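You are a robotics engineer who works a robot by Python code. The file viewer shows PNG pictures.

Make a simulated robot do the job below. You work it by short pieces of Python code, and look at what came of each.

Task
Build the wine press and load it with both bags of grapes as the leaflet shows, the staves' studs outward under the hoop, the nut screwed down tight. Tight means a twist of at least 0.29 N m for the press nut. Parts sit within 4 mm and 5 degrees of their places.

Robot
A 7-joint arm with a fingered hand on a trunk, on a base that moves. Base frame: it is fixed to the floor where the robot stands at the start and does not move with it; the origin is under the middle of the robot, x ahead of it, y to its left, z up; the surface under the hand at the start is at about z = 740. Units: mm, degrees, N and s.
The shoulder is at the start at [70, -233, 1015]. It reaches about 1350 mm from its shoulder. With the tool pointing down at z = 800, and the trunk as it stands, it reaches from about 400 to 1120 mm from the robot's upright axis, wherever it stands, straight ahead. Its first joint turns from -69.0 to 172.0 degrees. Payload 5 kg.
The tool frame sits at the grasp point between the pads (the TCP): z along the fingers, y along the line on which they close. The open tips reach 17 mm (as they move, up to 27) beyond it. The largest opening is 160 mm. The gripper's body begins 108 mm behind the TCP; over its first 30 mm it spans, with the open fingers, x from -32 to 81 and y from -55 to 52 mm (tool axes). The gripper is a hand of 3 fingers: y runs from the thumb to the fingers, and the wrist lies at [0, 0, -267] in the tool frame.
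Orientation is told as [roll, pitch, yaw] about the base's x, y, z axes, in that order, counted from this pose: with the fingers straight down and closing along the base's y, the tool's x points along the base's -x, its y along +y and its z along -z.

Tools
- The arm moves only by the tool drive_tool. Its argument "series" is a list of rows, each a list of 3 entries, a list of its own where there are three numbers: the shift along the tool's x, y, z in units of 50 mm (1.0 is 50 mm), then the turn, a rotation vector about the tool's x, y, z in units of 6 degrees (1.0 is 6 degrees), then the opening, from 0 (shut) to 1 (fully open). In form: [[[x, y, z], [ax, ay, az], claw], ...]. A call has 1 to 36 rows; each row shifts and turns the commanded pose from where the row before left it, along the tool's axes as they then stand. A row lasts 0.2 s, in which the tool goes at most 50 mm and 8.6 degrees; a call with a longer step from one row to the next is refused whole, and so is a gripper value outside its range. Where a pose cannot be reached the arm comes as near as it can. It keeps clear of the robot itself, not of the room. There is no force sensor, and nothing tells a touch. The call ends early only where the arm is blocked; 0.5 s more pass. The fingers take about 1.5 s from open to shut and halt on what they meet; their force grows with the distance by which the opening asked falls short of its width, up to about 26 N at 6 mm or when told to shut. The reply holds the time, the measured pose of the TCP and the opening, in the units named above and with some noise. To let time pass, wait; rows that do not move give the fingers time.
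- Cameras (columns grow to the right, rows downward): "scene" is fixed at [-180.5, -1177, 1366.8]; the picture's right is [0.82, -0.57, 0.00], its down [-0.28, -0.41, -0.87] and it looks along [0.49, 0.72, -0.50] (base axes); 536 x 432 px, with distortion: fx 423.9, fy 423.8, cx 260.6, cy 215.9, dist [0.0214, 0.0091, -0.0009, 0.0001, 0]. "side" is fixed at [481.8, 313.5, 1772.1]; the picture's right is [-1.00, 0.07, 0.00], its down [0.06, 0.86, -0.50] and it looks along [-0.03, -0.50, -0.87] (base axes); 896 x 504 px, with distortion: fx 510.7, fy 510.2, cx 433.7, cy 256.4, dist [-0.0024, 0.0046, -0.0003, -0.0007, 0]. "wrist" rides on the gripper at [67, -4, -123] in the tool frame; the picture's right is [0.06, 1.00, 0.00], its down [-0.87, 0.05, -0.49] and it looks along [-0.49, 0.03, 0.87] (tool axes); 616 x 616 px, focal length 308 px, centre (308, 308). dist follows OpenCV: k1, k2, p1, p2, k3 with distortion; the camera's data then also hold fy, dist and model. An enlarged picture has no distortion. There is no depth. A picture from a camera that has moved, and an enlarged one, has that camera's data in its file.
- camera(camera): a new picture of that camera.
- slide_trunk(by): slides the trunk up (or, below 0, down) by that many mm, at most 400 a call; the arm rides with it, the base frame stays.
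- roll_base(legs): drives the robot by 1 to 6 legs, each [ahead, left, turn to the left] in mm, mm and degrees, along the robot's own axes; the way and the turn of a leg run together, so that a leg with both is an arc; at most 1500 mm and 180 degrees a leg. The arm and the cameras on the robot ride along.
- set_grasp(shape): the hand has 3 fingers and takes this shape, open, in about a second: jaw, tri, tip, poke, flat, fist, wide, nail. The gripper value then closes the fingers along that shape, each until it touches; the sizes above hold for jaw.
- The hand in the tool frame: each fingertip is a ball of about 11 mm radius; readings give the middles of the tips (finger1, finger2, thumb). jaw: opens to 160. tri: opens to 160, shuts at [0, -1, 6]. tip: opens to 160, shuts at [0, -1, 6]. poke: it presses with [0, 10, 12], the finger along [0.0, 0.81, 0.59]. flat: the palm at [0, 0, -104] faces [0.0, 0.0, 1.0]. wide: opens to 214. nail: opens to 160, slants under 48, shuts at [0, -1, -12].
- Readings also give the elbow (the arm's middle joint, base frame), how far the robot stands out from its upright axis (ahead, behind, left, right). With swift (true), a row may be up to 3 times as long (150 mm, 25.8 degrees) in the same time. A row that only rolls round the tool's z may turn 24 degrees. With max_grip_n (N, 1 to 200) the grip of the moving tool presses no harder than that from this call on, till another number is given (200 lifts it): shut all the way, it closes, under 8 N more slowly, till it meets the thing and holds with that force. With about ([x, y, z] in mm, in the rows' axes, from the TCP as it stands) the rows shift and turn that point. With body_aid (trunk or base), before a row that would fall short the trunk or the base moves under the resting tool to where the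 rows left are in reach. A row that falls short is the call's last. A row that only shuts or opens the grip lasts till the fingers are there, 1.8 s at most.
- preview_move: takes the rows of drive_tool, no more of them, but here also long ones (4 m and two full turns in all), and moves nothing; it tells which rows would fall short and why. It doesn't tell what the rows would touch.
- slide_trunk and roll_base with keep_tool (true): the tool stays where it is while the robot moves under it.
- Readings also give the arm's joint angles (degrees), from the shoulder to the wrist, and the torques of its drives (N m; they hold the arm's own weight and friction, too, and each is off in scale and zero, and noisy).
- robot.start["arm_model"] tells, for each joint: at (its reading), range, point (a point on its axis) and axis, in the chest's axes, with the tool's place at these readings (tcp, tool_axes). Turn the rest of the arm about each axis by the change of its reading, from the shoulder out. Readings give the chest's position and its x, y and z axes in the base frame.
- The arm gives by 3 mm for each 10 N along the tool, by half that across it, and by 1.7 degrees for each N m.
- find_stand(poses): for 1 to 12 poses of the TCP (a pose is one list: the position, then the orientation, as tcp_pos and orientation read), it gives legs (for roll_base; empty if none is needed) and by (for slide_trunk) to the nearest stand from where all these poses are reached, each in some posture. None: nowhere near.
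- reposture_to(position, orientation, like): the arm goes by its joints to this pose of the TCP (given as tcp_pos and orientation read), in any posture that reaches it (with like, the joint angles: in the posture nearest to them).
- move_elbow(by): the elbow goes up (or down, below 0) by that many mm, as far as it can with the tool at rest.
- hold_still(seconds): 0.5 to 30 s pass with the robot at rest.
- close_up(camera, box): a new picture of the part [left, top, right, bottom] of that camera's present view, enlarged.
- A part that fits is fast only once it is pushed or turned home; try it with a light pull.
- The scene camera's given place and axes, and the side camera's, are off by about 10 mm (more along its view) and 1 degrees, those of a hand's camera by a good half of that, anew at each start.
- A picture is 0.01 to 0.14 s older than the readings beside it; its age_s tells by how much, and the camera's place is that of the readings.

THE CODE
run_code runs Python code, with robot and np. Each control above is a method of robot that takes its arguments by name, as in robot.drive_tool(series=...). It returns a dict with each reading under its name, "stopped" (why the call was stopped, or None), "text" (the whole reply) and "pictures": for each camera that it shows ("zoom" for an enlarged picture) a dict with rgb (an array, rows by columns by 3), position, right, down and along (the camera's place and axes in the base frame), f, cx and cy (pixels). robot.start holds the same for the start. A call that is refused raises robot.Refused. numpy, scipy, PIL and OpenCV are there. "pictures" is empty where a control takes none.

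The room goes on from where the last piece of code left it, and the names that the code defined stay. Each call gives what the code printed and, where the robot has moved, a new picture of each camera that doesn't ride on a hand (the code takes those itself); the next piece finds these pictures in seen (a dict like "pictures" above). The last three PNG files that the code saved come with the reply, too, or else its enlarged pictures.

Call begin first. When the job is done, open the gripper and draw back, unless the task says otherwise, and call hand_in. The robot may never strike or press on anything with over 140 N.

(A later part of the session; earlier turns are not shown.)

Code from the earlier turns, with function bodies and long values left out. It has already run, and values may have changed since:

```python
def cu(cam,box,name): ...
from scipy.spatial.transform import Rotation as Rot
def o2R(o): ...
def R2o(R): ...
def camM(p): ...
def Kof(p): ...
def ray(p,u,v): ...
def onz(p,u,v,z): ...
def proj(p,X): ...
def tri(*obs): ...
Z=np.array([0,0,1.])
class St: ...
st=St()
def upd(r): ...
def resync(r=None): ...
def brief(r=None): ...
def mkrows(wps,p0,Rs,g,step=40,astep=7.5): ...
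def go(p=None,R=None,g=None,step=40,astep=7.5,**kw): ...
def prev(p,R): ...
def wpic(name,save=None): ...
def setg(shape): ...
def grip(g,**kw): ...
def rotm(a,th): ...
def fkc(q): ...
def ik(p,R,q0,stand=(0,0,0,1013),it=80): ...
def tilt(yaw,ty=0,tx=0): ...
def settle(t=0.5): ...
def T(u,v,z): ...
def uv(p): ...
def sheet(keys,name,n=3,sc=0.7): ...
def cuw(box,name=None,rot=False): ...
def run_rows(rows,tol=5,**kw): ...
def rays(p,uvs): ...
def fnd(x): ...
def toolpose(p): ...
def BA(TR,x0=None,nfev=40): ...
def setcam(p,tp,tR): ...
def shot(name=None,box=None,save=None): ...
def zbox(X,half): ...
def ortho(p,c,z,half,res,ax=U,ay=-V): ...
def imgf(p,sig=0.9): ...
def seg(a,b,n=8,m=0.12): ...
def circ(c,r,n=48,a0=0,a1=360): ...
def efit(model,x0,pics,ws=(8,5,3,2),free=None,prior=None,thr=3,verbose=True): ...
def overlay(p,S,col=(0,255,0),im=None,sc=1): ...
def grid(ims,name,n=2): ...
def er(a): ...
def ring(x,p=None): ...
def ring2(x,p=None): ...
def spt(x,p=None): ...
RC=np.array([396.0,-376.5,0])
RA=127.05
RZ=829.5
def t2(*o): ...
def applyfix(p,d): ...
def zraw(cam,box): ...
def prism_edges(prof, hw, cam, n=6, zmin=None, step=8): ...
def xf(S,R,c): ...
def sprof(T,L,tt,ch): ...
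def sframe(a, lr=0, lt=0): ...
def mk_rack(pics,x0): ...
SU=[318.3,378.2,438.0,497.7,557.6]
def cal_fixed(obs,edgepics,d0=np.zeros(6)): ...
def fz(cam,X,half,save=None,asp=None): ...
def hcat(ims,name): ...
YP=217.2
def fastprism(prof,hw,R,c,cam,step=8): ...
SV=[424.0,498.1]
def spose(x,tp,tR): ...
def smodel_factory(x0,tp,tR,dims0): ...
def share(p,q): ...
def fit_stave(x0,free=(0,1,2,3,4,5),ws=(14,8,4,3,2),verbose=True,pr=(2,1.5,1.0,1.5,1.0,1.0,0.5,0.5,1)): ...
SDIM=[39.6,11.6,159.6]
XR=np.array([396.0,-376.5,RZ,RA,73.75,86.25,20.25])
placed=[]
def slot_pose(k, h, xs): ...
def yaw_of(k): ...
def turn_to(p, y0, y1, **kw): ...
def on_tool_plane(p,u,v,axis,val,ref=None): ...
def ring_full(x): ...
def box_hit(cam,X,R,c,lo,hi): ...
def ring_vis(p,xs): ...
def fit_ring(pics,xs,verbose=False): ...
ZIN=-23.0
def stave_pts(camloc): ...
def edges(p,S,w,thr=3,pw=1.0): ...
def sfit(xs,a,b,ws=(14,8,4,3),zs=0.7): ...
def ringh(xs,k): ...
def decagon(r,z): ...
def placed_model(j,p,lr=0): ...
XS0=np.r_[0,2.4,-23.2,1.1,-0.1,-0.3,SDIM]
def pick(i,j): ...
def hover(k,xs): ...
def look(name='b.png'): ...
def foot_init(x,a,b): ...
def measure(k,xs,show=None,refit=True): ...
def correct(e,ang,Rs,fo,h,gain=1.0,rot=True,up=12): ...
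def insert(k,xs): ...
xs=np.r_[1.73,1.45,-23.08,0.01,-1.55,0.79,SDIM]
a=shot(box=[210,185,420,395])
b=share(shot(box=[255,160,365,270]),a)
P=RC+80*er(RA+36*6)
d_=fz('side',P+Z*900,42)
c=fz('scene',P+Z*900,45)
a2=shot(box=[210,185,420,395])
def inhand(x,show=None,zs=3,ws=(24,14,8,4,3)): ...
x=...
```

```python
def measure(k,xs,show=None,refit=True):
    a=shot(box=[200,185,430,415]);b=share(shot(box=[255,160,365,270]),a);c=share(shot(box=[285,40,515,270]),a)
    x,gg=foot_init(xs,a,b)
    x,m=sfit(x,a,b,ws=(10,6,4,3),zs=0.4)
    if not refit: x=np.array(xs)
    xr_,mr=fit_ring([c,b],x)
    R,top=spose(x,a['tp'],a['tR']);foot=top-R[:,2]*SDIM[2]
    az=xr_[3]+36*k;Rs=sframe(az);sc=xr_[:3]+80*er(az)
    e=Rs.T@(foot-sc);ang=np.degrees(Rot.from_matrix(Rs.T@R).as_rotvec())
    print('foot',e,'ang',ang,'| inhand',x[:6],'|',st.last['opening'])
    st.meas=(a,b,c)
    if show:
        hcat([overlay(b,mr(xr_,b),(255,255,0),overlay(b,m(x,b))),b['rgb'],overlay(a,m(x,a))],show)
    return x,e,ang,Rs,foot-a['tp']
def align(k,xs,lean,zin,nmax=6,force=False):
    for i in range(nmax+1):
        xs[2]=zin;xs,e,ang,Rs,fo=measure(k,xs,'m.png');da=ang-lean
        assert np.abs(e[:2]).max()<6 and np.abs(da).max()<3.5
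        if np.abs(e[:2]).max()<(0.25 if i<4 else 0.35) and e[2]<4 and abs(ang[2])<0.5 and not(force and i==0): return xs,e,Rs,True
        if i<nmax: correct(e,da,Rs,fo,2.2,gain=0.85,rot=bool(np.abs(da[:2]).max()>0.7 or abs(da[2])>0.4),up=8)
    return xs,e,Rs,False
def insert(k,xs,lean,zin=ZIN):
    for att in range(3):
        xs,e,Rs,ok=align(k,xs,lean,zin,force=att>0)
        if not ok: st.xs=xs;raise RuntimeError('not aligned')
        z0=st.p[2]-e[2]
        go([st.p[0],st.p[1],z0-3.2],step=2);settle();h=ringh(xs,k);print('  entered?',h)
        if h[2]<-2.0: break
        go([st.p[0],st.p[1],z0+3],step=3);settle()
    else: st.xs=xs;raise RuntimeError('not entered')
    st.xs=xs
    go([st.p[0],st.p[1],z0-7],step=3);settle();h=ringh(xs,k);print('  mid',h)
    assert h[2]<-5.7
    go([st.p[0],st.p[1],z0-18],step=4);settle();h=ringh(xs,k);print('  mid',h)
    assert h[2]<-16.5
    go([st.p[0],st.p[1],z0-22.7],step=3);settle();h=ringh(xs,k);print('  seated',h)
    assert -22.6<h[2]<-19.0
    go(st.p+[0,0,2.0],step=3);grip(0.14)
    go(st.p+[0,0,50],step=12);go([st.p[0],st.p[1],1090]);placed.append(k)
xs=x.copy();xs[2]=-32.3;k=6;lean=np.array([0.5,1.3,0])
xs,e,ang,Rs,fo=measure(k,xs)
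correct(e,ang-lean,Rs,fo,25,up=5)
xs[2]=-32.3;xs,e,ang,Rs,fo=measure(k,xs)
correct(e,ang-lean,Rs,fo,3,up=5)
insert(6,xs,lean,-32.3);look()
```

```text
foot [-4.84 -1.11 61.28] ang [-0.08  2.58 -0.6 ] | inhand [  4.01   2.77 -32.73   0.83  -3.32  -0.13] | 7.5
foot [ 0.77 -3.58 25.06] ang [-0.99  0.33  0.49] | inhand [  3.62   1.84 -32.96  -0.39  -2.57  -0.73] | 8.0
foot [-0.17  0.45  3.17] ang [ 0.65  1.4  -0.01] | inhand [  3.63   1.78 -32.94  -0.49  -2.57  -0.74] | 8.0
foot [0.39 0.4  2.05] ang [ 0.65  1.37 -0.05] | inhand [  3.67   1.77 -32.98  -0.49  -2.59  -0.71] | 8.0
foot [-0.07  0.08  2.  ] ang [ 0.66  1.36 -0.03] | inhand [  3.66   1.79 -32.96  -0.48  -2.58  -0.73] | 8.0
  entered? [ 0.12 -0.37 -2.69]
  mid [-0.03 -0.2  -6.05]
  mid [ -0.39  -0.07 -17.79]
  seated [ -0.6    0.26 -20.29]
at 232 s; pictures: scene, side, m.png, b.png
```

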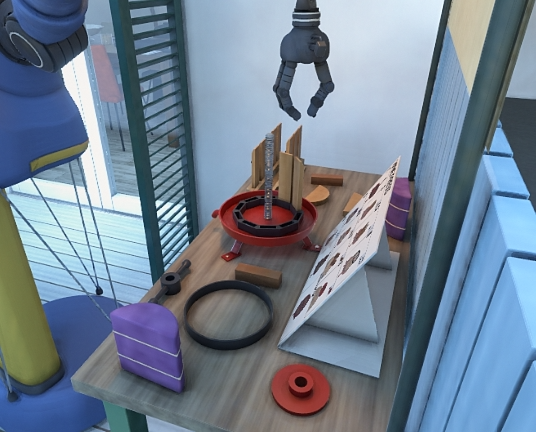

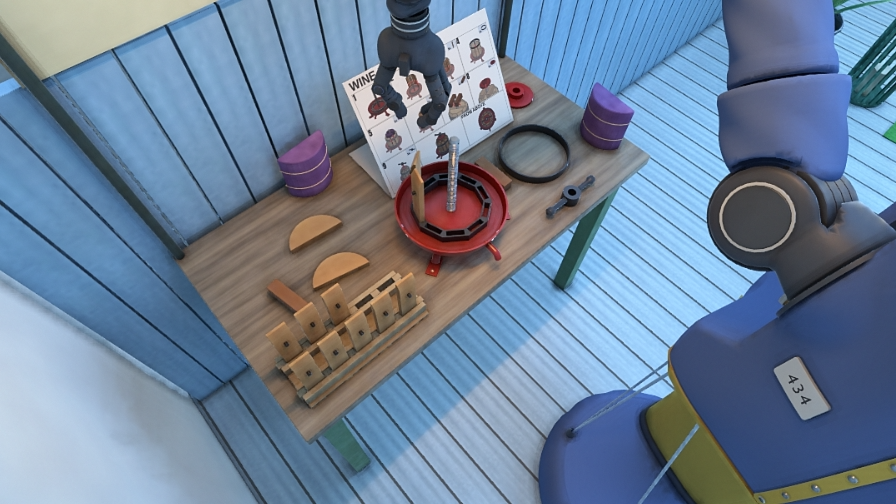

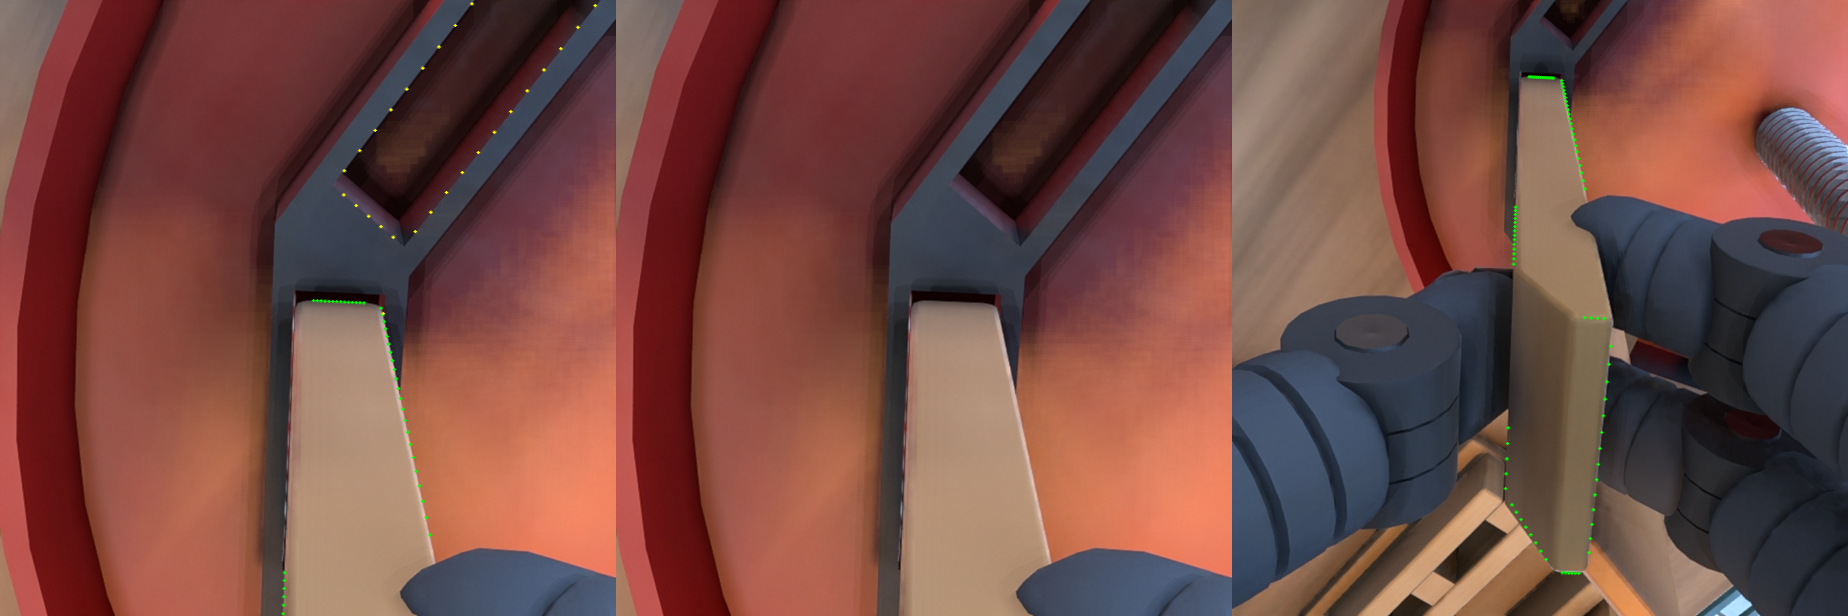

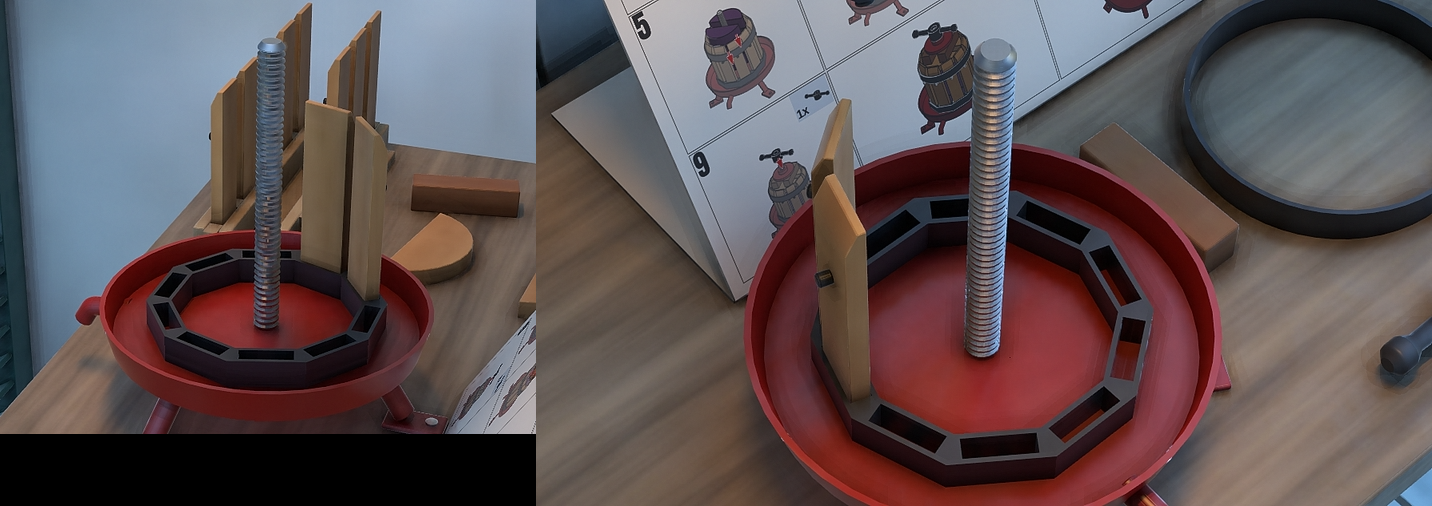

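```python
def pick(i,j,xin=-0.7):
    if st.p[2]<1085: go([st.p[0],st.p[1],1085])
    P=T(SU[i],SV[j]-1.2,1085)
    st.g=0.19;turn_to(P,st.yaw,YP);st.yaw=YP
    go(T(SU[i],SV[j]-1.2,945));settle()
    p=shot(box=[230,150,400,320])
    def m(x,p_): return xf(S_,sframe(127.2),T(x[0],x[1],913))
    S_=prism_edges(sprof(11.6,60,4.5,17),19.8,sframe(127.2).T@(p['position']-T(SU[i],SV[j],913)),step=4);S_=S_[S_[:,2]>-50]
    x=efit(m,[SU[i],SV[j]],[p],ws=(8,4,2),verbose=False)
    rel=p['tR'].T@(T(x[0],x[1],913)-p['tp'])
    print('pick',i,j,'seen off',x-[SU[i],SV[j]],'rel',rel,'q',st.last['joint angles'])
    assert np.abs(x-[SU[i],SV[j]]).max()<3
    P=st.p+st.R@[rel[0]-xin,rel[1]-1.6,0];P[2]=889.5
    go(P+[0,0,45]);go(P,step=15);settle()
    grip(0,max_grip_n=18);grip(0)
    assert 8<st.last['opening']<13,st.last['opening']
    go(st.p+[0,0,36],step=8);go([st.p[0],st.p[1],1100],step=35);settle()
    assert 7.5<st.last['opening']<13,st.last['opening']
    a=shot(box=[200,185,430,415]);b=share(shot(box=[255,160,365,270]),a)
    x0=XS0.copy();x0[0]=xin
    x,m=sfit(x0,a,b,ws=(20,12,6,3));print('inhand',x[:6],st.last['opening'])
    return x
def hover(k,xs,lean):
    pt,Rt=slot_pose(k,0,xs);Rs=sframe(RA+36*k);dR=Rot.from_rotvec(Rs@np.radians(lean)).as_matrix()
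    foot=RC+80*er(RA+36*k)+Z*RZ;pt=foot+dR@(pt-foot)+Z*28;Rt=dR@Rt
    go([st.p[0],st.p[1],1185]);turn_to([pt[0],pt[1],1185],st.yaw,yaw_of(k));st.yaw=yaw_of(k)
    go([pt[0],pt[1],1130],Rt);go(pt,Rt,step=22);settle();print('q',st.last['joint angles'])
    xs[2]=ZIN;xs,e,ang,Rs,fo=measure(k,xs,'m.png')
    assert np.abs(e[:2]).max()<6 and np.abs(ang-lean).max()<3
    correct(e,ang-lean,Rs,fo,3,up=12)
    return xs
lean=np.array([0.4,1.1,0])
xs=pick(2,1);xs=hover(5,xs,lean);insert(5,xs,lean);look()
```

```text
pick 2 1 seen off [ 0.52 -0.35] rel [ 0.83  1.05 30.62] q [-27.6, 133.0, 2.5, 114.9, -45.6, 21.2, -151.2]
Traceback (most recent call last):
  File "code47", line 34, in <module>
    xs=pick(2,1);xs=hover(5,xs,lean);insert(5,xs,lean);look()
  File "code47", line 17, in pick
    assert 8<st.last['opening']<13,st.last['opening']
           ^^^^^^^^^^^^^^^^^^^^^^^
AssertionError: 7.5
at 243 s; pictures: scene, side, 489_zoom.png
```

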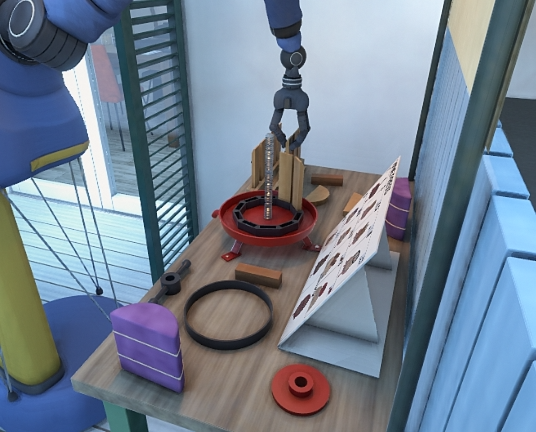

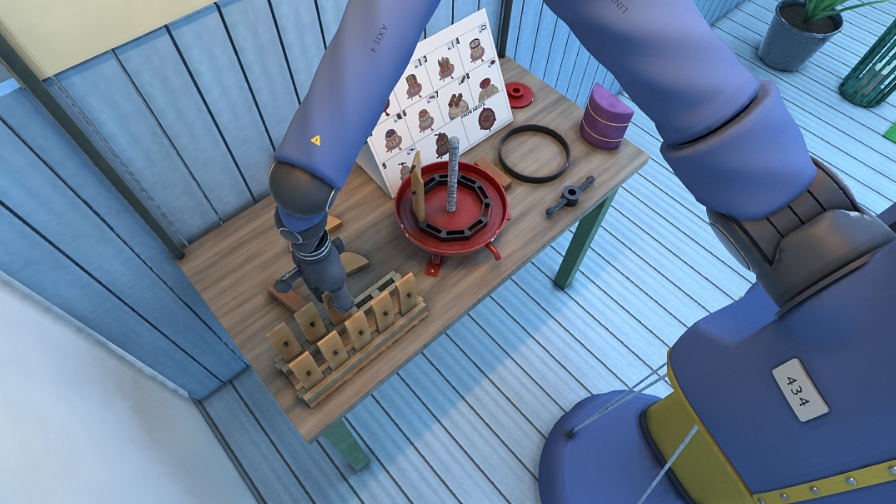

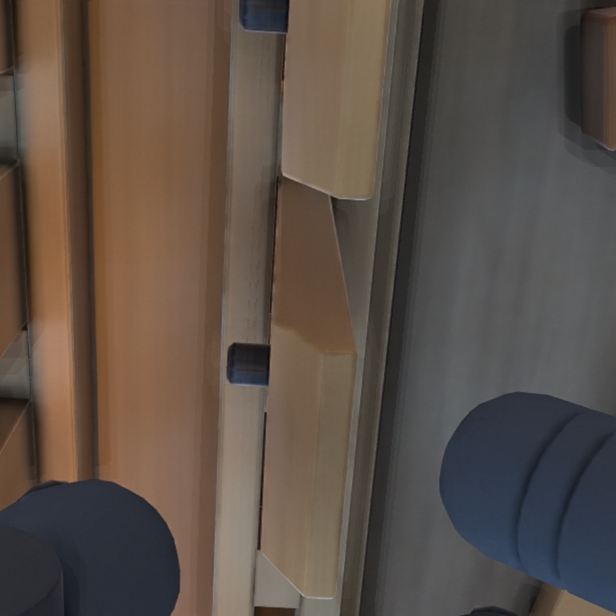

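```python
print(st.last['text'])
a=shot(box=[200,185,430,415])
grip(0.16);settle();b=shot(box=[200,185,430,415])
grip(0,max_grip_n=12);grip(0);settle();c=shot(box=[200,185,430,415]);print(st.last['fingertips'],st.last['opening'])
hcat([a['rgb'],b['rgb'],c['rgb']],'a.png')
```

```text
t: 243.0
tcp_pos: [648.7, -130.2, 888.6]
orientation: [-0.2, 0.3, -143.0]
opening: 7.5
shape: jaw
fingertips: [[16.1, 14.4, 6.0], [-14.3, 13.6, 5.9], [-0.7, -15.0, 4.0]]
joint angles: [-33.5, 132.1, 3.5, 114.4, -42.8, 17.0, -150.6]
joint torques: [33.83, 26.21, 10.6, -7.5, 0.25, 0.0, 0.53]
elbow: [384.4, -331.6, 1539.2]
joints allow a turn about the tool's z of: [330.0, -20.0]
trunk travel left (down, up): [-633.0, 307.0]
robot x, y, heading: [-125.6, 172.2, 20.2]
stands out: [714.0, 280.0, 280.0, 755.0]
chest position: [-122.5, 168.5, 1241.0]
chest axes: [[0.9393, 0.3431, -0.0035], [-0.3431, 0.9393, 0.0054], [0.0051, -0.0039, 1.0]]
[[15.2, 13.3, 5.9], [-14.9, 13.2, 6.3], [-0.4, -15.9, 4.8]] 8.2
at 247 s; pictures: scene, side, a.png
```

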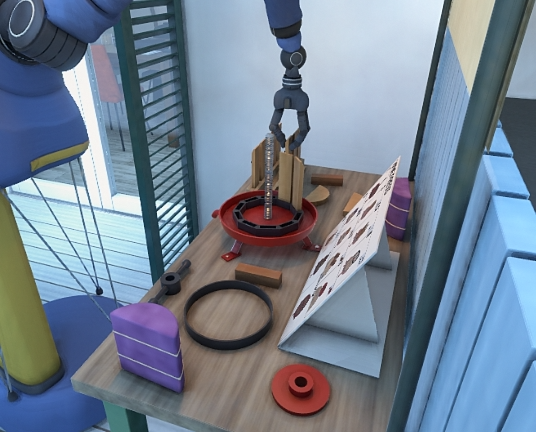

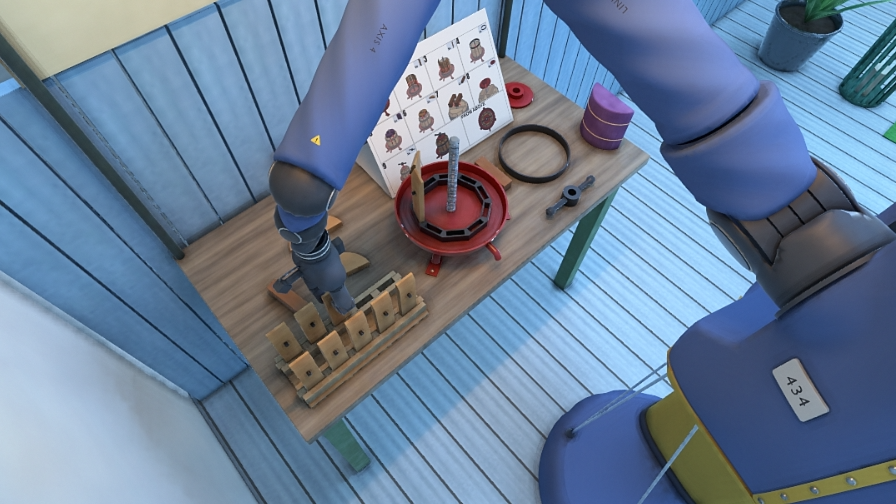

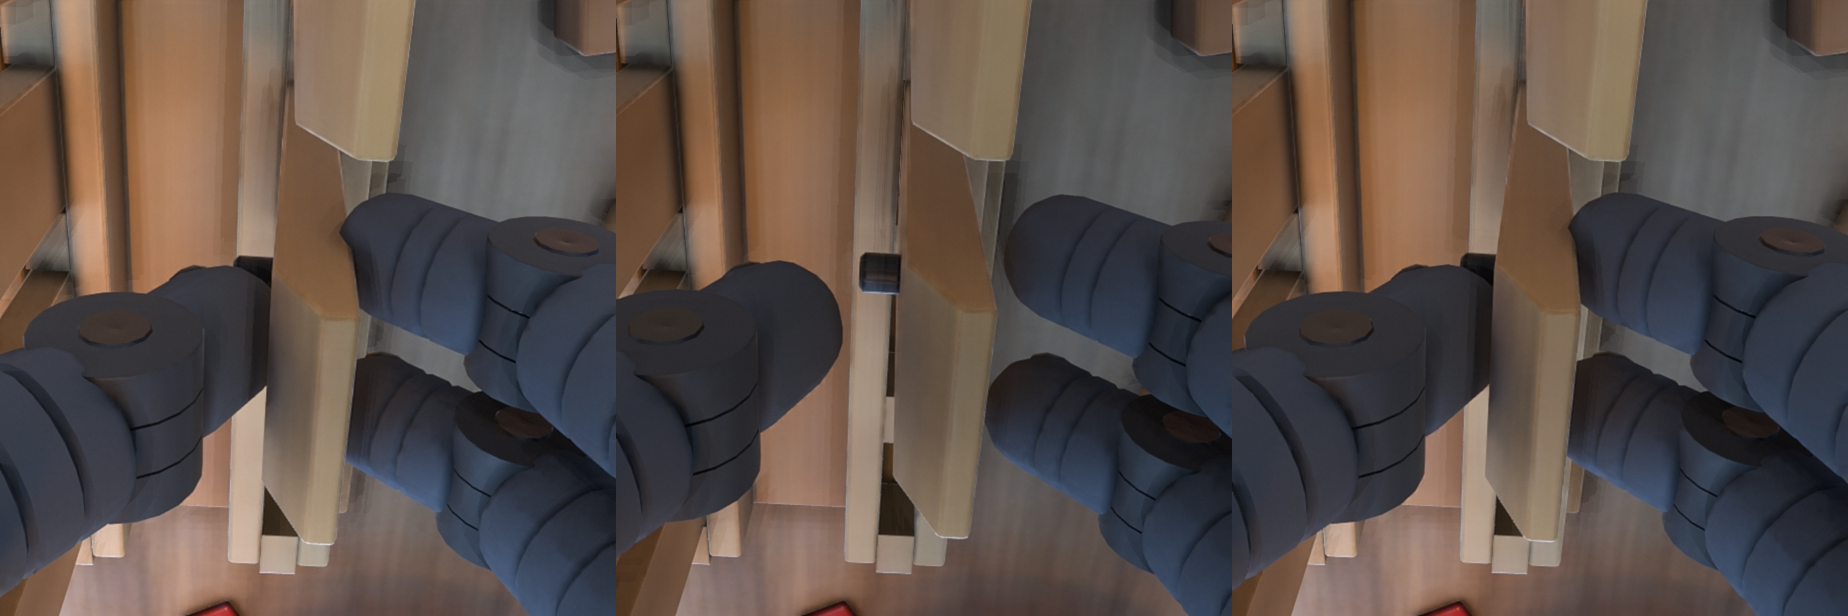

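```python
def lift_stave(xin=-0.7):
    assert 6<st.last['opening']<13,st.last['opening']
    go(st.p+[0,0,36],step=8);go([st.p[0],st.p[1],1100],step=35);settle()
    assert 6<st.last['opening']<13,st.last['opening']
    a=shot(box=[200,185,430,415]);b=share(shot(box=[255,160,365,270]),a)
    best=None;tips=np.array(st.last['fingertips']);yc=(tips[:2,1].mean()+tips[2,1])/2
    for rx in (-1,0.5,2):
        x0=XS0.copy();x0[0]=xin;x0[1]=yc+1;x0[3]=rx
        x,m=sfit(x0,a,b,ws=(24,12,6,3))
        sc=0
        for p in (a,b):
            S=m(x,p);q,n,ok=edges(p,S,2);sc+=(ok&(np.abs(((proj(p,S[:,:3])-q)*n).sum(1))<1)).sum()
        if best is None or sc>best[0]: best=(sc,x,m)
    sc,x,m=best;print('inhand',x[:6],st.last['opening'],sc)
    hcat([overlay(b,m(x,b)),overlay(a,m(x,a))],'h.png')
    return x
def pick(i,j,xin=-0.7):
    if st.p[2]<1085: go([st.p[0],st.p[1],1085])
    P=T(SU[i],SV[j]-1.2,1085)
    st.g=0.19;turn_to(P,st.yaw,YP);st.yaw=YP
    go(T(SU[i],SV[j]-1.2,945));settle()
    p=shot(box=[230,150,400,320])
    def m(x,p_): return xf(S_,sframe(127.2),T(x[0],x[1],913))
    S_=prism_edges(sprof(11.6,60,4.5,17),19.8,sframe(127.2).T@(p['position']-T(SU[i],SV[j],913)),step=4);S_=S_[S_[:,2]>-50]
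    x=efit(m,[SU[i],SV[j]],[p],ws=(8,4,2),verbose=False)
    rel=p['tR'].T@(T(x[0],x[1],913)-p['tp'])
    print('pick',i,j,'seen off',x-[SU[i],SV[j]],'rel',rel,'q',st.last['joint angles'])
    assert np.abs(x-[SU[i],SV[j]]).max()<3
    P=st.p+st.R@[rel[0]-xin,rel[1]-1.0,0];P[2]=889.5
    go(P+[0,0,45]);go(P,step=15);settle()
    grip(0,max_grip_n=16);grip(0)
    return lift_stave(xin)
grip(0,max_grip_n=16)
xs=lift_stave();xs=hover(5,xs,lean);insert(5,xs,lean);look()
```

```text
inhand [  0.29  -0.44 -24.4   -0.14  -0.33   0.52] 7.7 113
q [33.7, 126.2, -51.6, 120.5, -63.8, 18.9, -7.4]
foot [ 2.6   0.44 25.54] ang [ 0.62  0.98 -0.1 ] | inhand [  0.27  -0.16 -24.35   0.45  -0.26   0.29] | 7.7
foot [-1.05  0.15  3.4 ] ang [0.38 1.49 0.38] | inhand [  0.27  -0.14 -24.35   0.48  -0.25   0.31] | 7.7
foot [-0.09  0.42  2.81] ang [0.35 1.51 0.4 ] | inhand [  0.35  -0.16 -24.49   0.48  -0.28   0.31] | 7.7
foot [-0.4   0.19  1.3 ] ang [0.49 1.12 0.18] | inhand [ -0.9    0.04 -23.22   0.55   0.09   0.5 ] | 7.7
foot [ 0.41 -0.15  1.57] ang [0.49 1.17 0.13] | inhand [ -0.88   0.04 -23.25   0.56   0.08   0.52] | 7.7
foot [-0.03  0.09  2.28] ang [0.49 1.1  0.22] | inhand [ -0.89   0.06 -23.21   0.58   0.09   0.48] | 7.7
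  entered? [-0.8   0.52 -2.73]
  mid [-0.52  0.51 -7.17]
  mid [  0.15   0.62 -17.85]
  seated [ -0.57   0.04 -21.4 ]
at 280 s; pictures: scene, side, h.png, m.png, b.png
```

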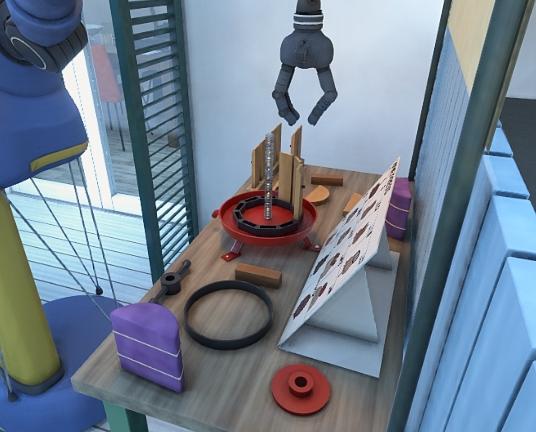

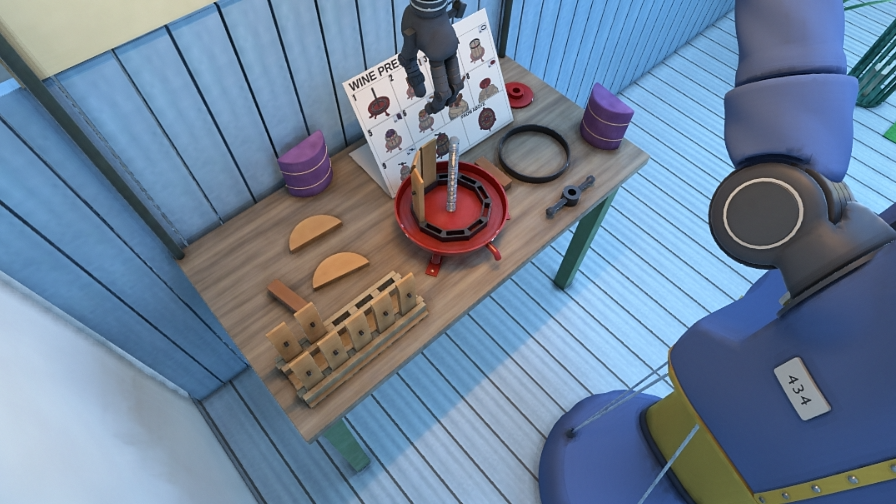

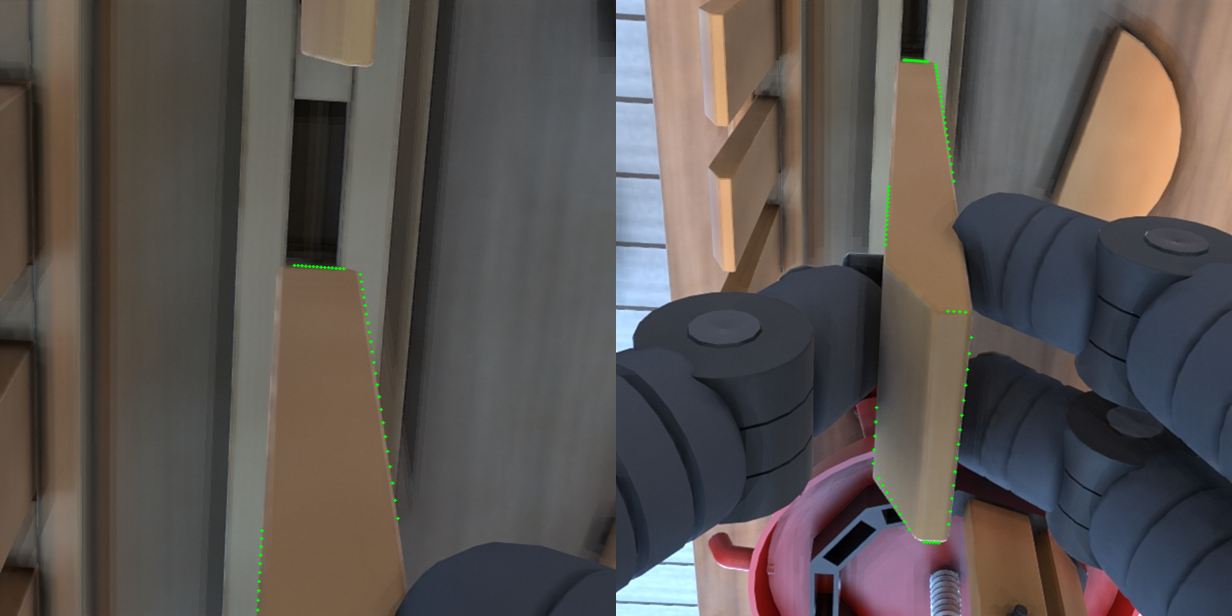

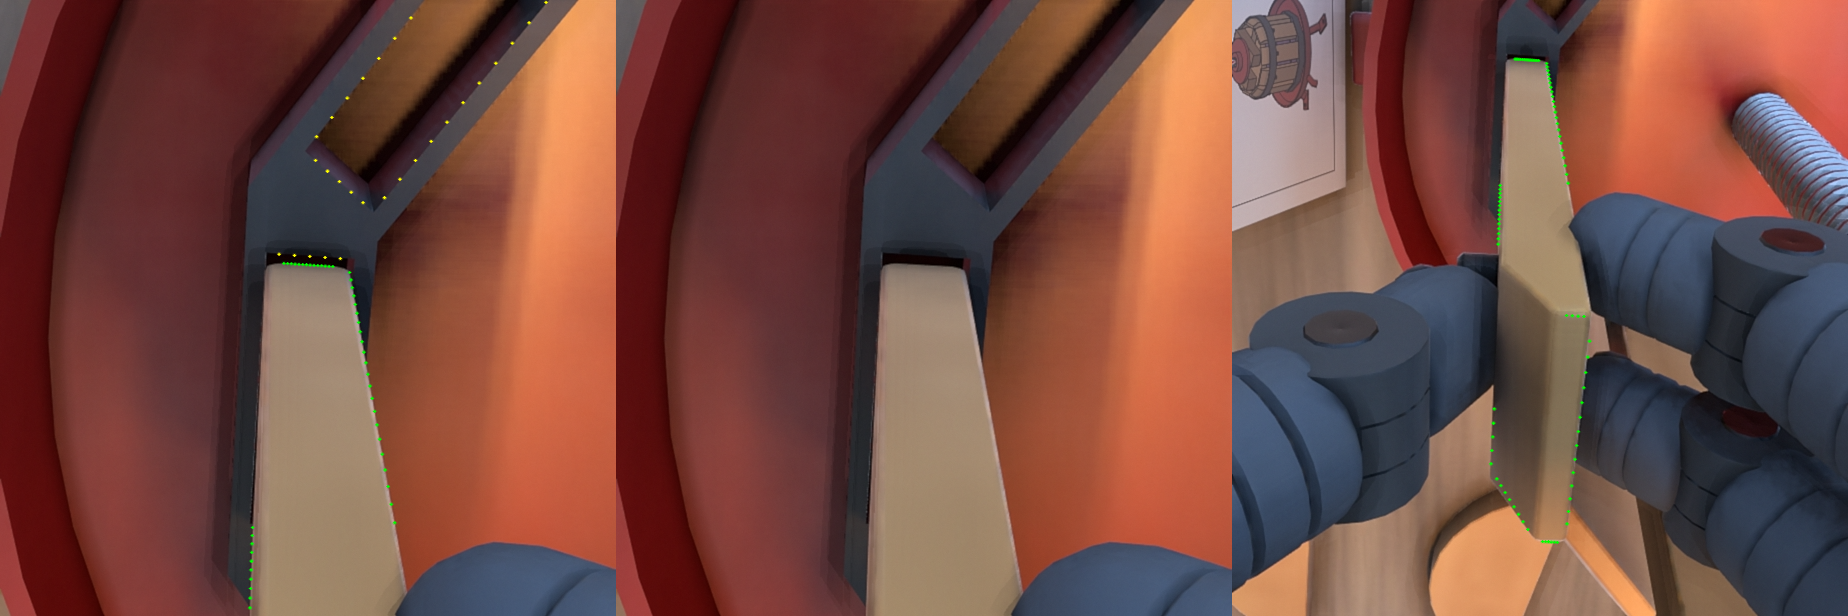

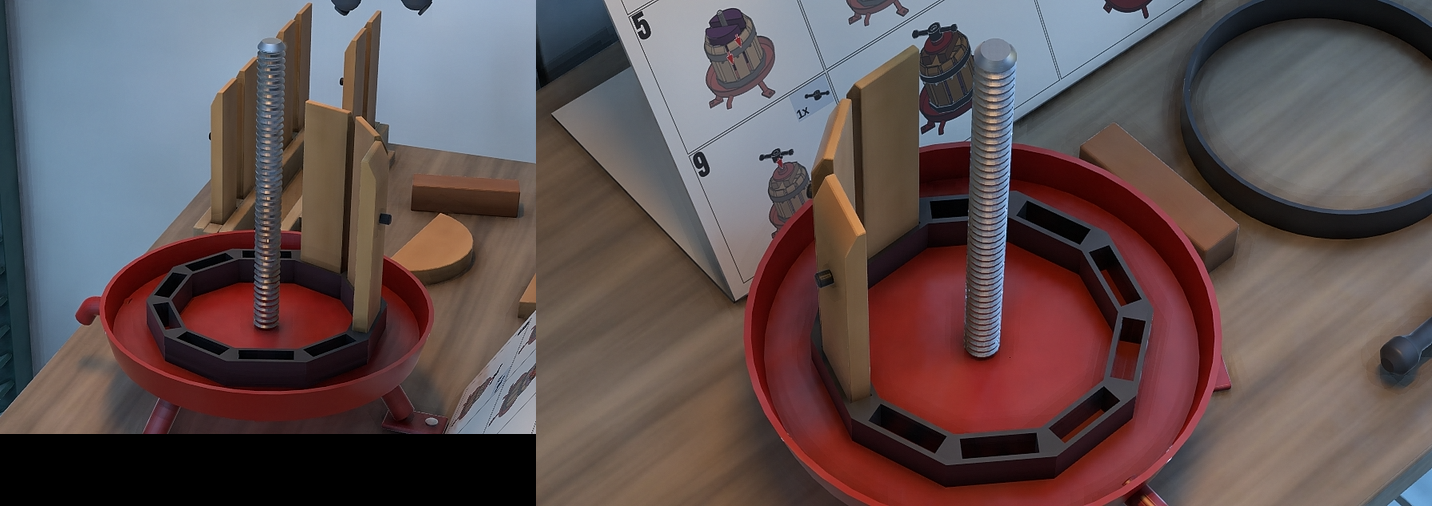

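```python
xs=pick(3,1);xs=hover(4,xs,lean);insert(4,xs,lean)
xs=pick(4,1);xs=hover(3,xs,lean);insert(3,xs,lean);look()
```

```text
pick 3 1 seen off [ 0.45 -0.  ] rel [ 1.09  0.48 31.84] q [-34.6, 133.5, 11.1, 108.9, -48.7, 22.9, -151.4]
inhand [  0.44  -0.17 -23.24   0.42  -0.67  -0.08] 8.9 109
DEVIATION [ 0.71 -4.36 -3.1 ]
t: 304.5
tcp_pos: [395.7, -459.6, 1126.9]
orientation: [0.1, -0.3, 1.1]
opening: 8.3
shape: jaw
fingertips: [[14.7, 13.8, 6.2], [-14.9, 14.1, 7.0], [-0.7, -15.7, 4.2]]
joint angles: [35.5, 137.2, -45.1, 119.5, -70.4, 31.6, 22.5]
joint torques: [-1.49, 30.15, 12.45, -10.89, 0.25, -0.13, 0.57]
elbow: [-38.6, -470.7, 1578.9]
joints allow a turn about the tool's z of: [150.0, -190.0]
trunk travel left (down, up): [-633.0, 307.0]
robot x, y, heading: [-125.6, 172.2, 20.2]
stands out: [322.0, 280.0, 280.0, 847.0]
chest position: [-126.2, 166.0, 1241.2]
chest axes: [[0.9393, 0.3431, -0.0003], [-0.3431, 0.9393, 0.006], [0.0024, -0.0055, 1.0]]
Traceback (most recent call last):
  File "code50", line 2, in <module>
    xs=pick(3,1);xs=hover(4,xs,lean);insert(4,xs,lean)
                    ~~~~~^^^^^^^^^^^
  File "code47", line 28, in hover
    go([pt[0],pt[1],1130],Rt);go(pt,Rt,step=22);settle();print('q',st.last['joint angles'])
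    ~~^^^^^^^^^^^^^^^^^^^^^^^
  File "code7", line 39, in go
    return run_rows(rows,**kw)
  File "code19", line 13, in run_rows
    print('DEVIATION',st.mp-st.p); print(r['text']); raise RuntimeError('deviation')
                                                     ^^^^^^^^^^^^^^^^^^^^^^^^^^^^^^^
RuntimeError: deviation
at 305 s; pictures: scene, side, h.png
```

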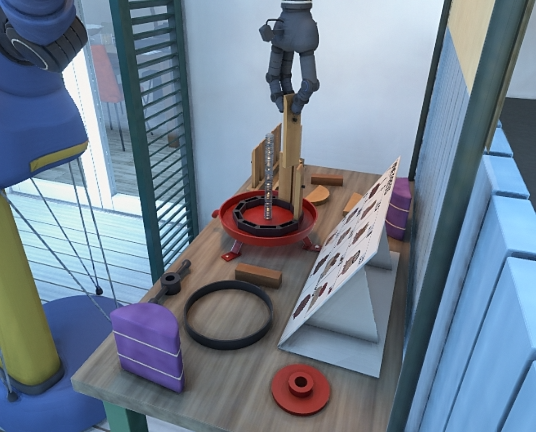

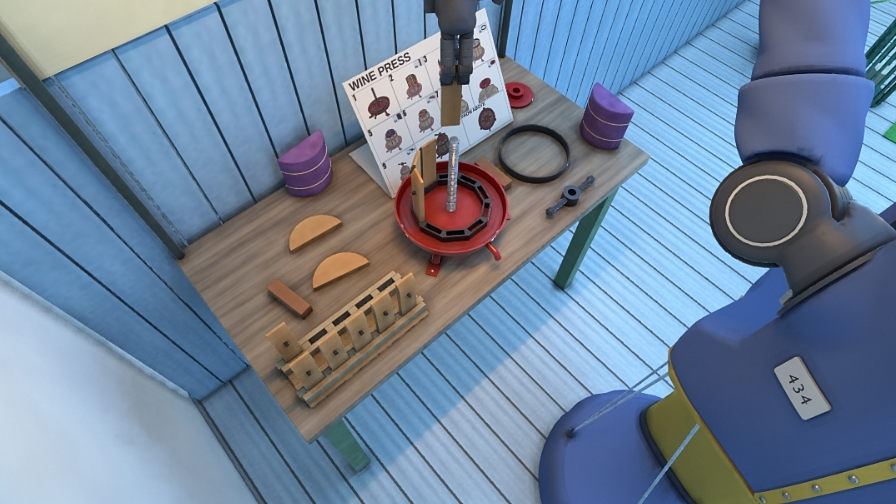

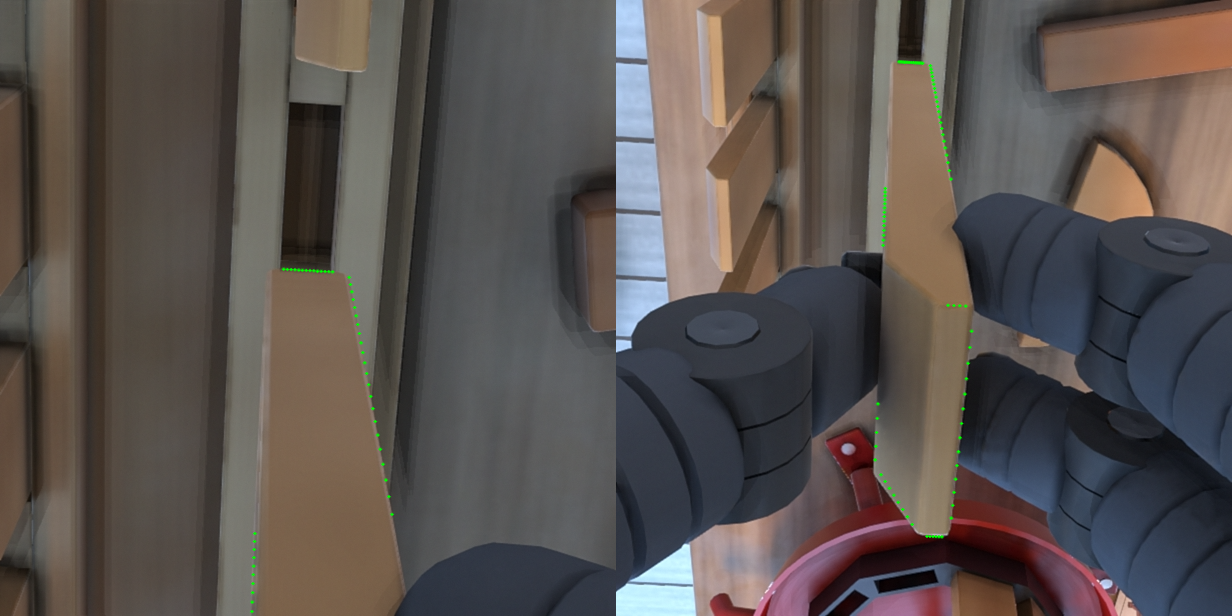

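```python
for i in range(3):
    settle();print(st.mp-st.p,np.degrees(Rot.from_matrix(st.mR@st.R.T).as_rotvec()),st.last['chest position'])
p=shot();print(p['tp']-st.p)
```

```text
[ 0.61 -4.36 -3.2 ] [0.07 0.13 0.23] [-126.3, 166.0, 1241.2]
[ 0.61 -4.26 -3.2 ] [0.07 0.13 0.23] [-126.3, 166.1, 1241.2]
[ 0.61 -4.36 -3.2 ] [0.07 0.13 0.23] [-126.3, 166.1, 1241.2]
[ 0.45 -4.3  -3.16]
at 306 s; pictures: scene, side
```

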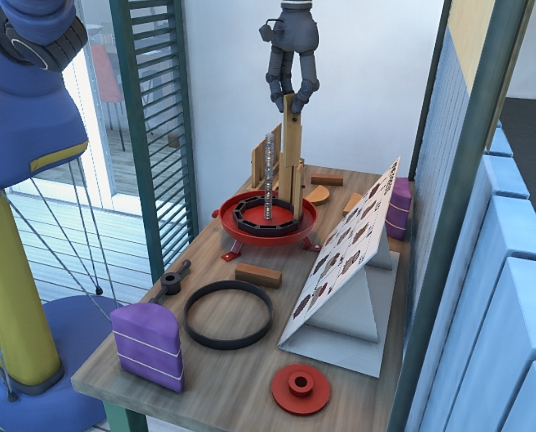

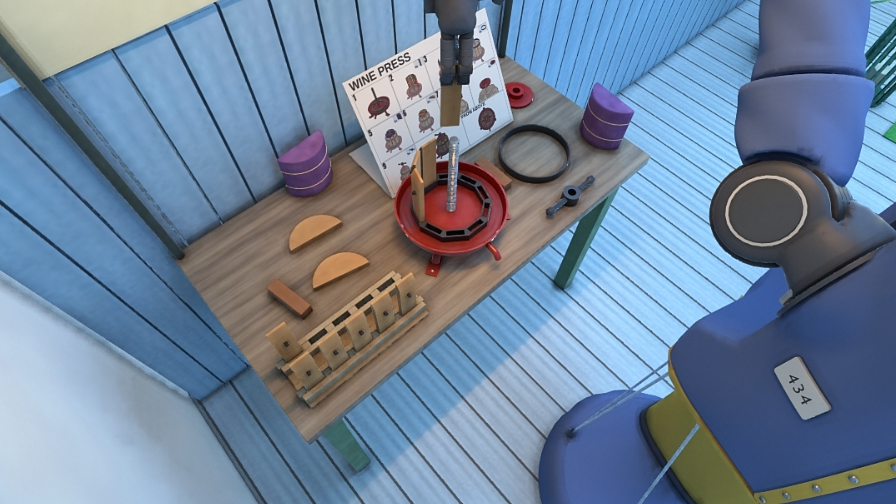

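```python
def sync(v=False):
    settle();p=shot()
    if v: print('sync',p['tp']-st.p)
    st.p=p['tp'].copy();st.R=p['tR'].copy()
def pick(i,j,xin=-0.7):
    if st.p[2]<1085: go([st.p[0],st.p[1],1085])
    sync()
    P=T(SU[i],SV[j]-1.2,1085)
    st.g=0.19;turn_to(P,st.yaw,YP);st.yaw=YP
    go(T(SU[i],SV[j]-1.2,990));sync(True)
    go(T(SU[i],SV[j]-1.2,945),tilt(YP));settle()
    p=shot(box=[230,150,400,320])
    def m(x,p_): return xf(S_,sframe(127.2),T(x[0],x[1],913))
    S_=prism_edges(sprof(11.6,60,4.5,17),19.8,sframe(127.2).T@(p['position']-T(SU[i],SV[j],913)),step=4);S_=S_[S_[:,2]>-50]
    x=efit(m,[SU[i],SV[j]],[p],ws=(8,4,2),verbose=False)
    rel=p['tR'].T@(T(x[0],x[1],913)-p['tp'])
    print('pick',i,j,'seen off',x-[SU[i],SV[j]],'rel',rel,'q',st.last['joint angles'])
    assert np.abs(x-[SU[i],SV[j]]).max()<3
    P=st.p+st.R@[rel[0]-xin,rel[1]-1.0,0];P[2]=889.7
    go(P+[0,0,45]);go(P,step=15);settle()
    grip(0,max_grip_n=16);grip(0)
    return lift_stave(xin)
def hover(k,xs,lean,carry=True):
    pt,Rt=slot_pose(k,0,xs);Rs=sframe(RA+36*k);dR=Rot.from_rotvec(Rs@np.radians(lean)).as_matrix()
    foot=RC+80*er(RA+36*k)+Z*RZ;pt=foot+dR@(pt-foot)+Z*28;Rt=dR@Rt
    if carry:
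        go([st.p[0],st.p[1],1185]);turn_to([pt[0],pt[1],1185],st.yaw,yaw_of(k),tol=7);st.yaw=yaw_of(k)
        go([pt[0],pt[1],1135],Rt,tol=7)
    sync(True)
    go([pt[0],pt[1],1115],Rt);go(pt,Rt,step=22);settle();print('q',st.last['joint angles'])
    xs[2]=ZIN;xs,e,ang,Rs,fo=measure(k,xs,'m.png')
    assert np.abs(e[:2]).max()<6 and np.abs(ang-lean).max()<3
    correct(e,ang-lean,Rs,fo,3,up=12)
    return xs
xs=hover(4,xs,lean,carry=False);insert(4,xs,lean)
xs=pick(4,1);xs=hover(3,xs,lean);insert(3,xs,lean);look()
```

```text
sync [ 0.44 -4.25 -3.16]
q [38.4, 130.1, -56.7, 123.7, -63.5, 18.7, 27.2]
foot [ 2.09 -0.41 30.  ] ang [1.62 0.59 3.39] | inhand [ -0.02   1.49 -22.87   1.68   0.04  -3.75] | 8.4
Traceback (most recent call last):
  File "code52", line 36, in <module>
    xs=hover(4,xs,lean,carry=False);insert(4,xs,lean)
  File "code52", line 33, in hover
    assert np.abs(e[:2]).max()<6 and np.abs(ang-lean).max()<3
           ^^^^^^^^^^^^^^^^^^^^^^^^^^^^^^^^^^^^^^^^^^^^^^^^^^
AssertionError
at 310 s; pictures: scene, side, m.png
```

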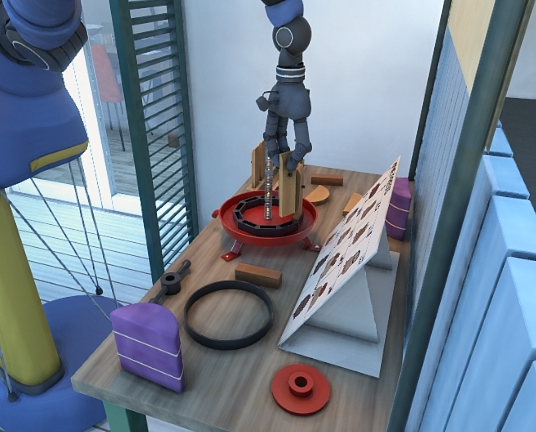

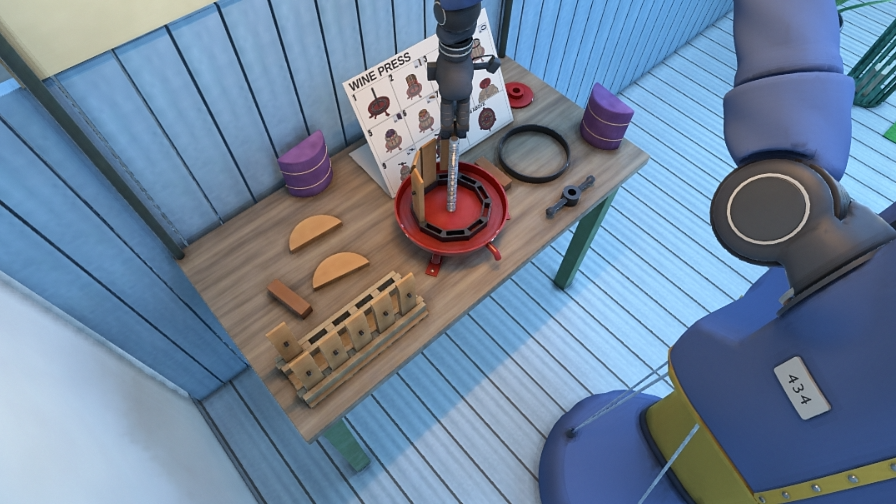

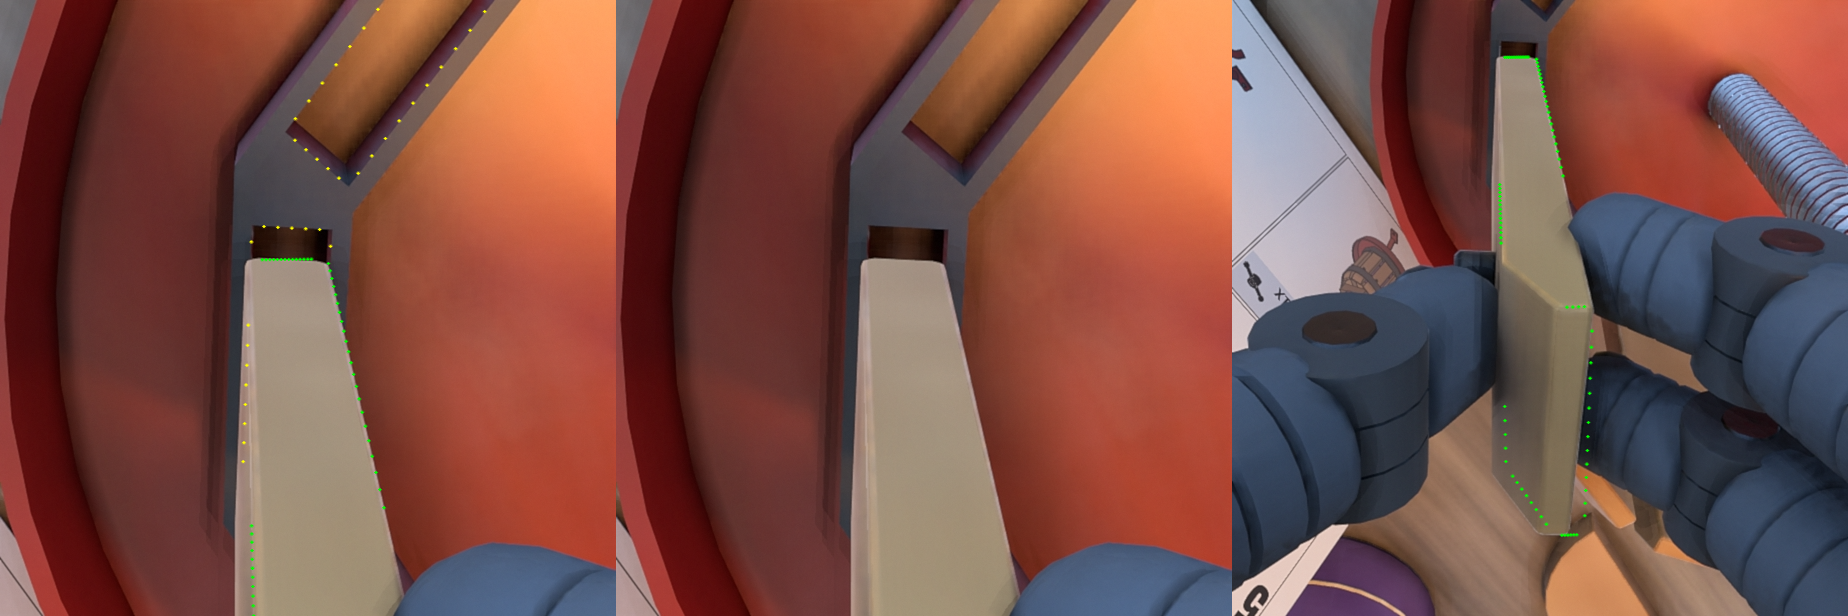

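```python
def score(x,m,pics):
    sc=0;n_=0
    for p in pics:
        S=m(x,p);q,n,ok=edges(p,S,3,thr=4);sc+=(ok&(np.abs(((proj(p,S[:,:3])-q)*n).sum(1))<1.2)).sum()
    return sc
def measure(k,xs,show=None,refit=True):
    a=shot(box=[200,185,430,415]);b=share(shot(box=[255,160,365,270]),a);c=share(shot(box=[285,40,515,270]),a)
    best=None
    for drx in (0,0.8,-0.8,1.6,-1.6):
        x0=np.array(xs,float);x0[3]+=drx;x0[1]+=drx*0.45;x0[5]=np.clip(x0[5],-0.5,0.5)
        x,gg=foot_init(x0,a,b)
        x,m=sfit(x,a,b,ws=(10,6,4,3),zs=0.4);sc=score(x,m,(a,b))
        if best is None or sc>best[0]: best=(sc,x,m)
        if drx==0 and sc>=105 and abs(x[3]-xs[3])<0.25: break
    sc,x,m=best
    if not refit: x=np.array(xs)
    xr_,mr=fit_ring([c,b],x)
    R,top=spose(x,a['tp'],a['tR']);foot=top-R[:,2]*SDIM[2]
    az=xr_[3]+36*k;Rs=sframe(az);sc_=xr_[:3]+80*er(az)
    e=Rs.T@(foot-sc_);ang=np.degrees(Rot.from_matrix(Rs.T@R).as_rotvec())
    print('foot',e,'ang',ang,'| inhand',x[:6],'|',st.last['opening'],sc)
    st.meas=(a,b,c)
    if show:
        hcat([overlay(b,mr(xr_,b),(255,255,0),overlay(b,m(x,b))),b['rgb'],overlay(a,m(x,a))],show)
    return x,e,ang,Rs,foot-a['tp']
k=4;xs[2]=ZIN;xs,e,ang,Rs,fo=measure(k,xs,'a.png')
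assert np.abs(e[:2]).max()<6 and np.abs(ang-lean).max()<2
correct(e,ang-lean,Rs,fo,3,up=12)
insert(4,xs,lean)
xs=pick(4,1);xs=hover(3,xs,lean);insert(3,xs,lean);look()
```

```text
foot [ 2.04  0.83 30.03] ang [ 1.64  0.7  -0.43] | inhand [  0.11   0.37 -22.91   1.73  -0.08   0.07] | 8.4 124
foot [ 0.24 -0.1   2.59] ang [0.35 0.95 0.07] | inhand [ -0.17   0.46 -22.35   1.78  -0.02   0.05] | 8.4 123
  entered? [-0.18 -0.48 -3.11]
  mid [ 0.15 -0.88 -7.29]
  mid [  0.52  -0.78 -18.55]
  seated [  0.1   -0.44 -21.03]
sync [1.31 1.92 1.91]
pick 4 1 seen off [1.43 0.65] rel [ 2.2   0.85 33.1 ] q [-40.9, 136.8, 16.8, 102.2, -49.5, 25.7, -151.1]
inhand [ -0.17  -0.52 -22.56   0.78  -0.1    0.14] 8.5 100
sync [-1.42 -2.77  1.04]
q [45.6, 132.2, -60.3, 129.1, -66.2, 16.6, 63.3]
foot [-0.92  0.44 28.4 ] ang [ 0.93  1.25 -0.05] | inhand [  0.14  -0.38 -22.66   1.35  -0.19   0.18] | 8.5 123
foot [-0.11  0.22  3.06] ang [ 0.42  1.32 -0.06] | inhand [  0.2   -0.36 -22.72   1.37  -0.21   0.18] | 8.5 123
  entered? [ 0.4   0.33 -3.95]
  mid [ 0.19 -0.32 -7.23]
  mid [  0.36  -0.05 -18.57]
  seated [ -0.01  -0.21 -20.59]
at 364 s; pictures: scene, side, h.png, m.png, b.png
```

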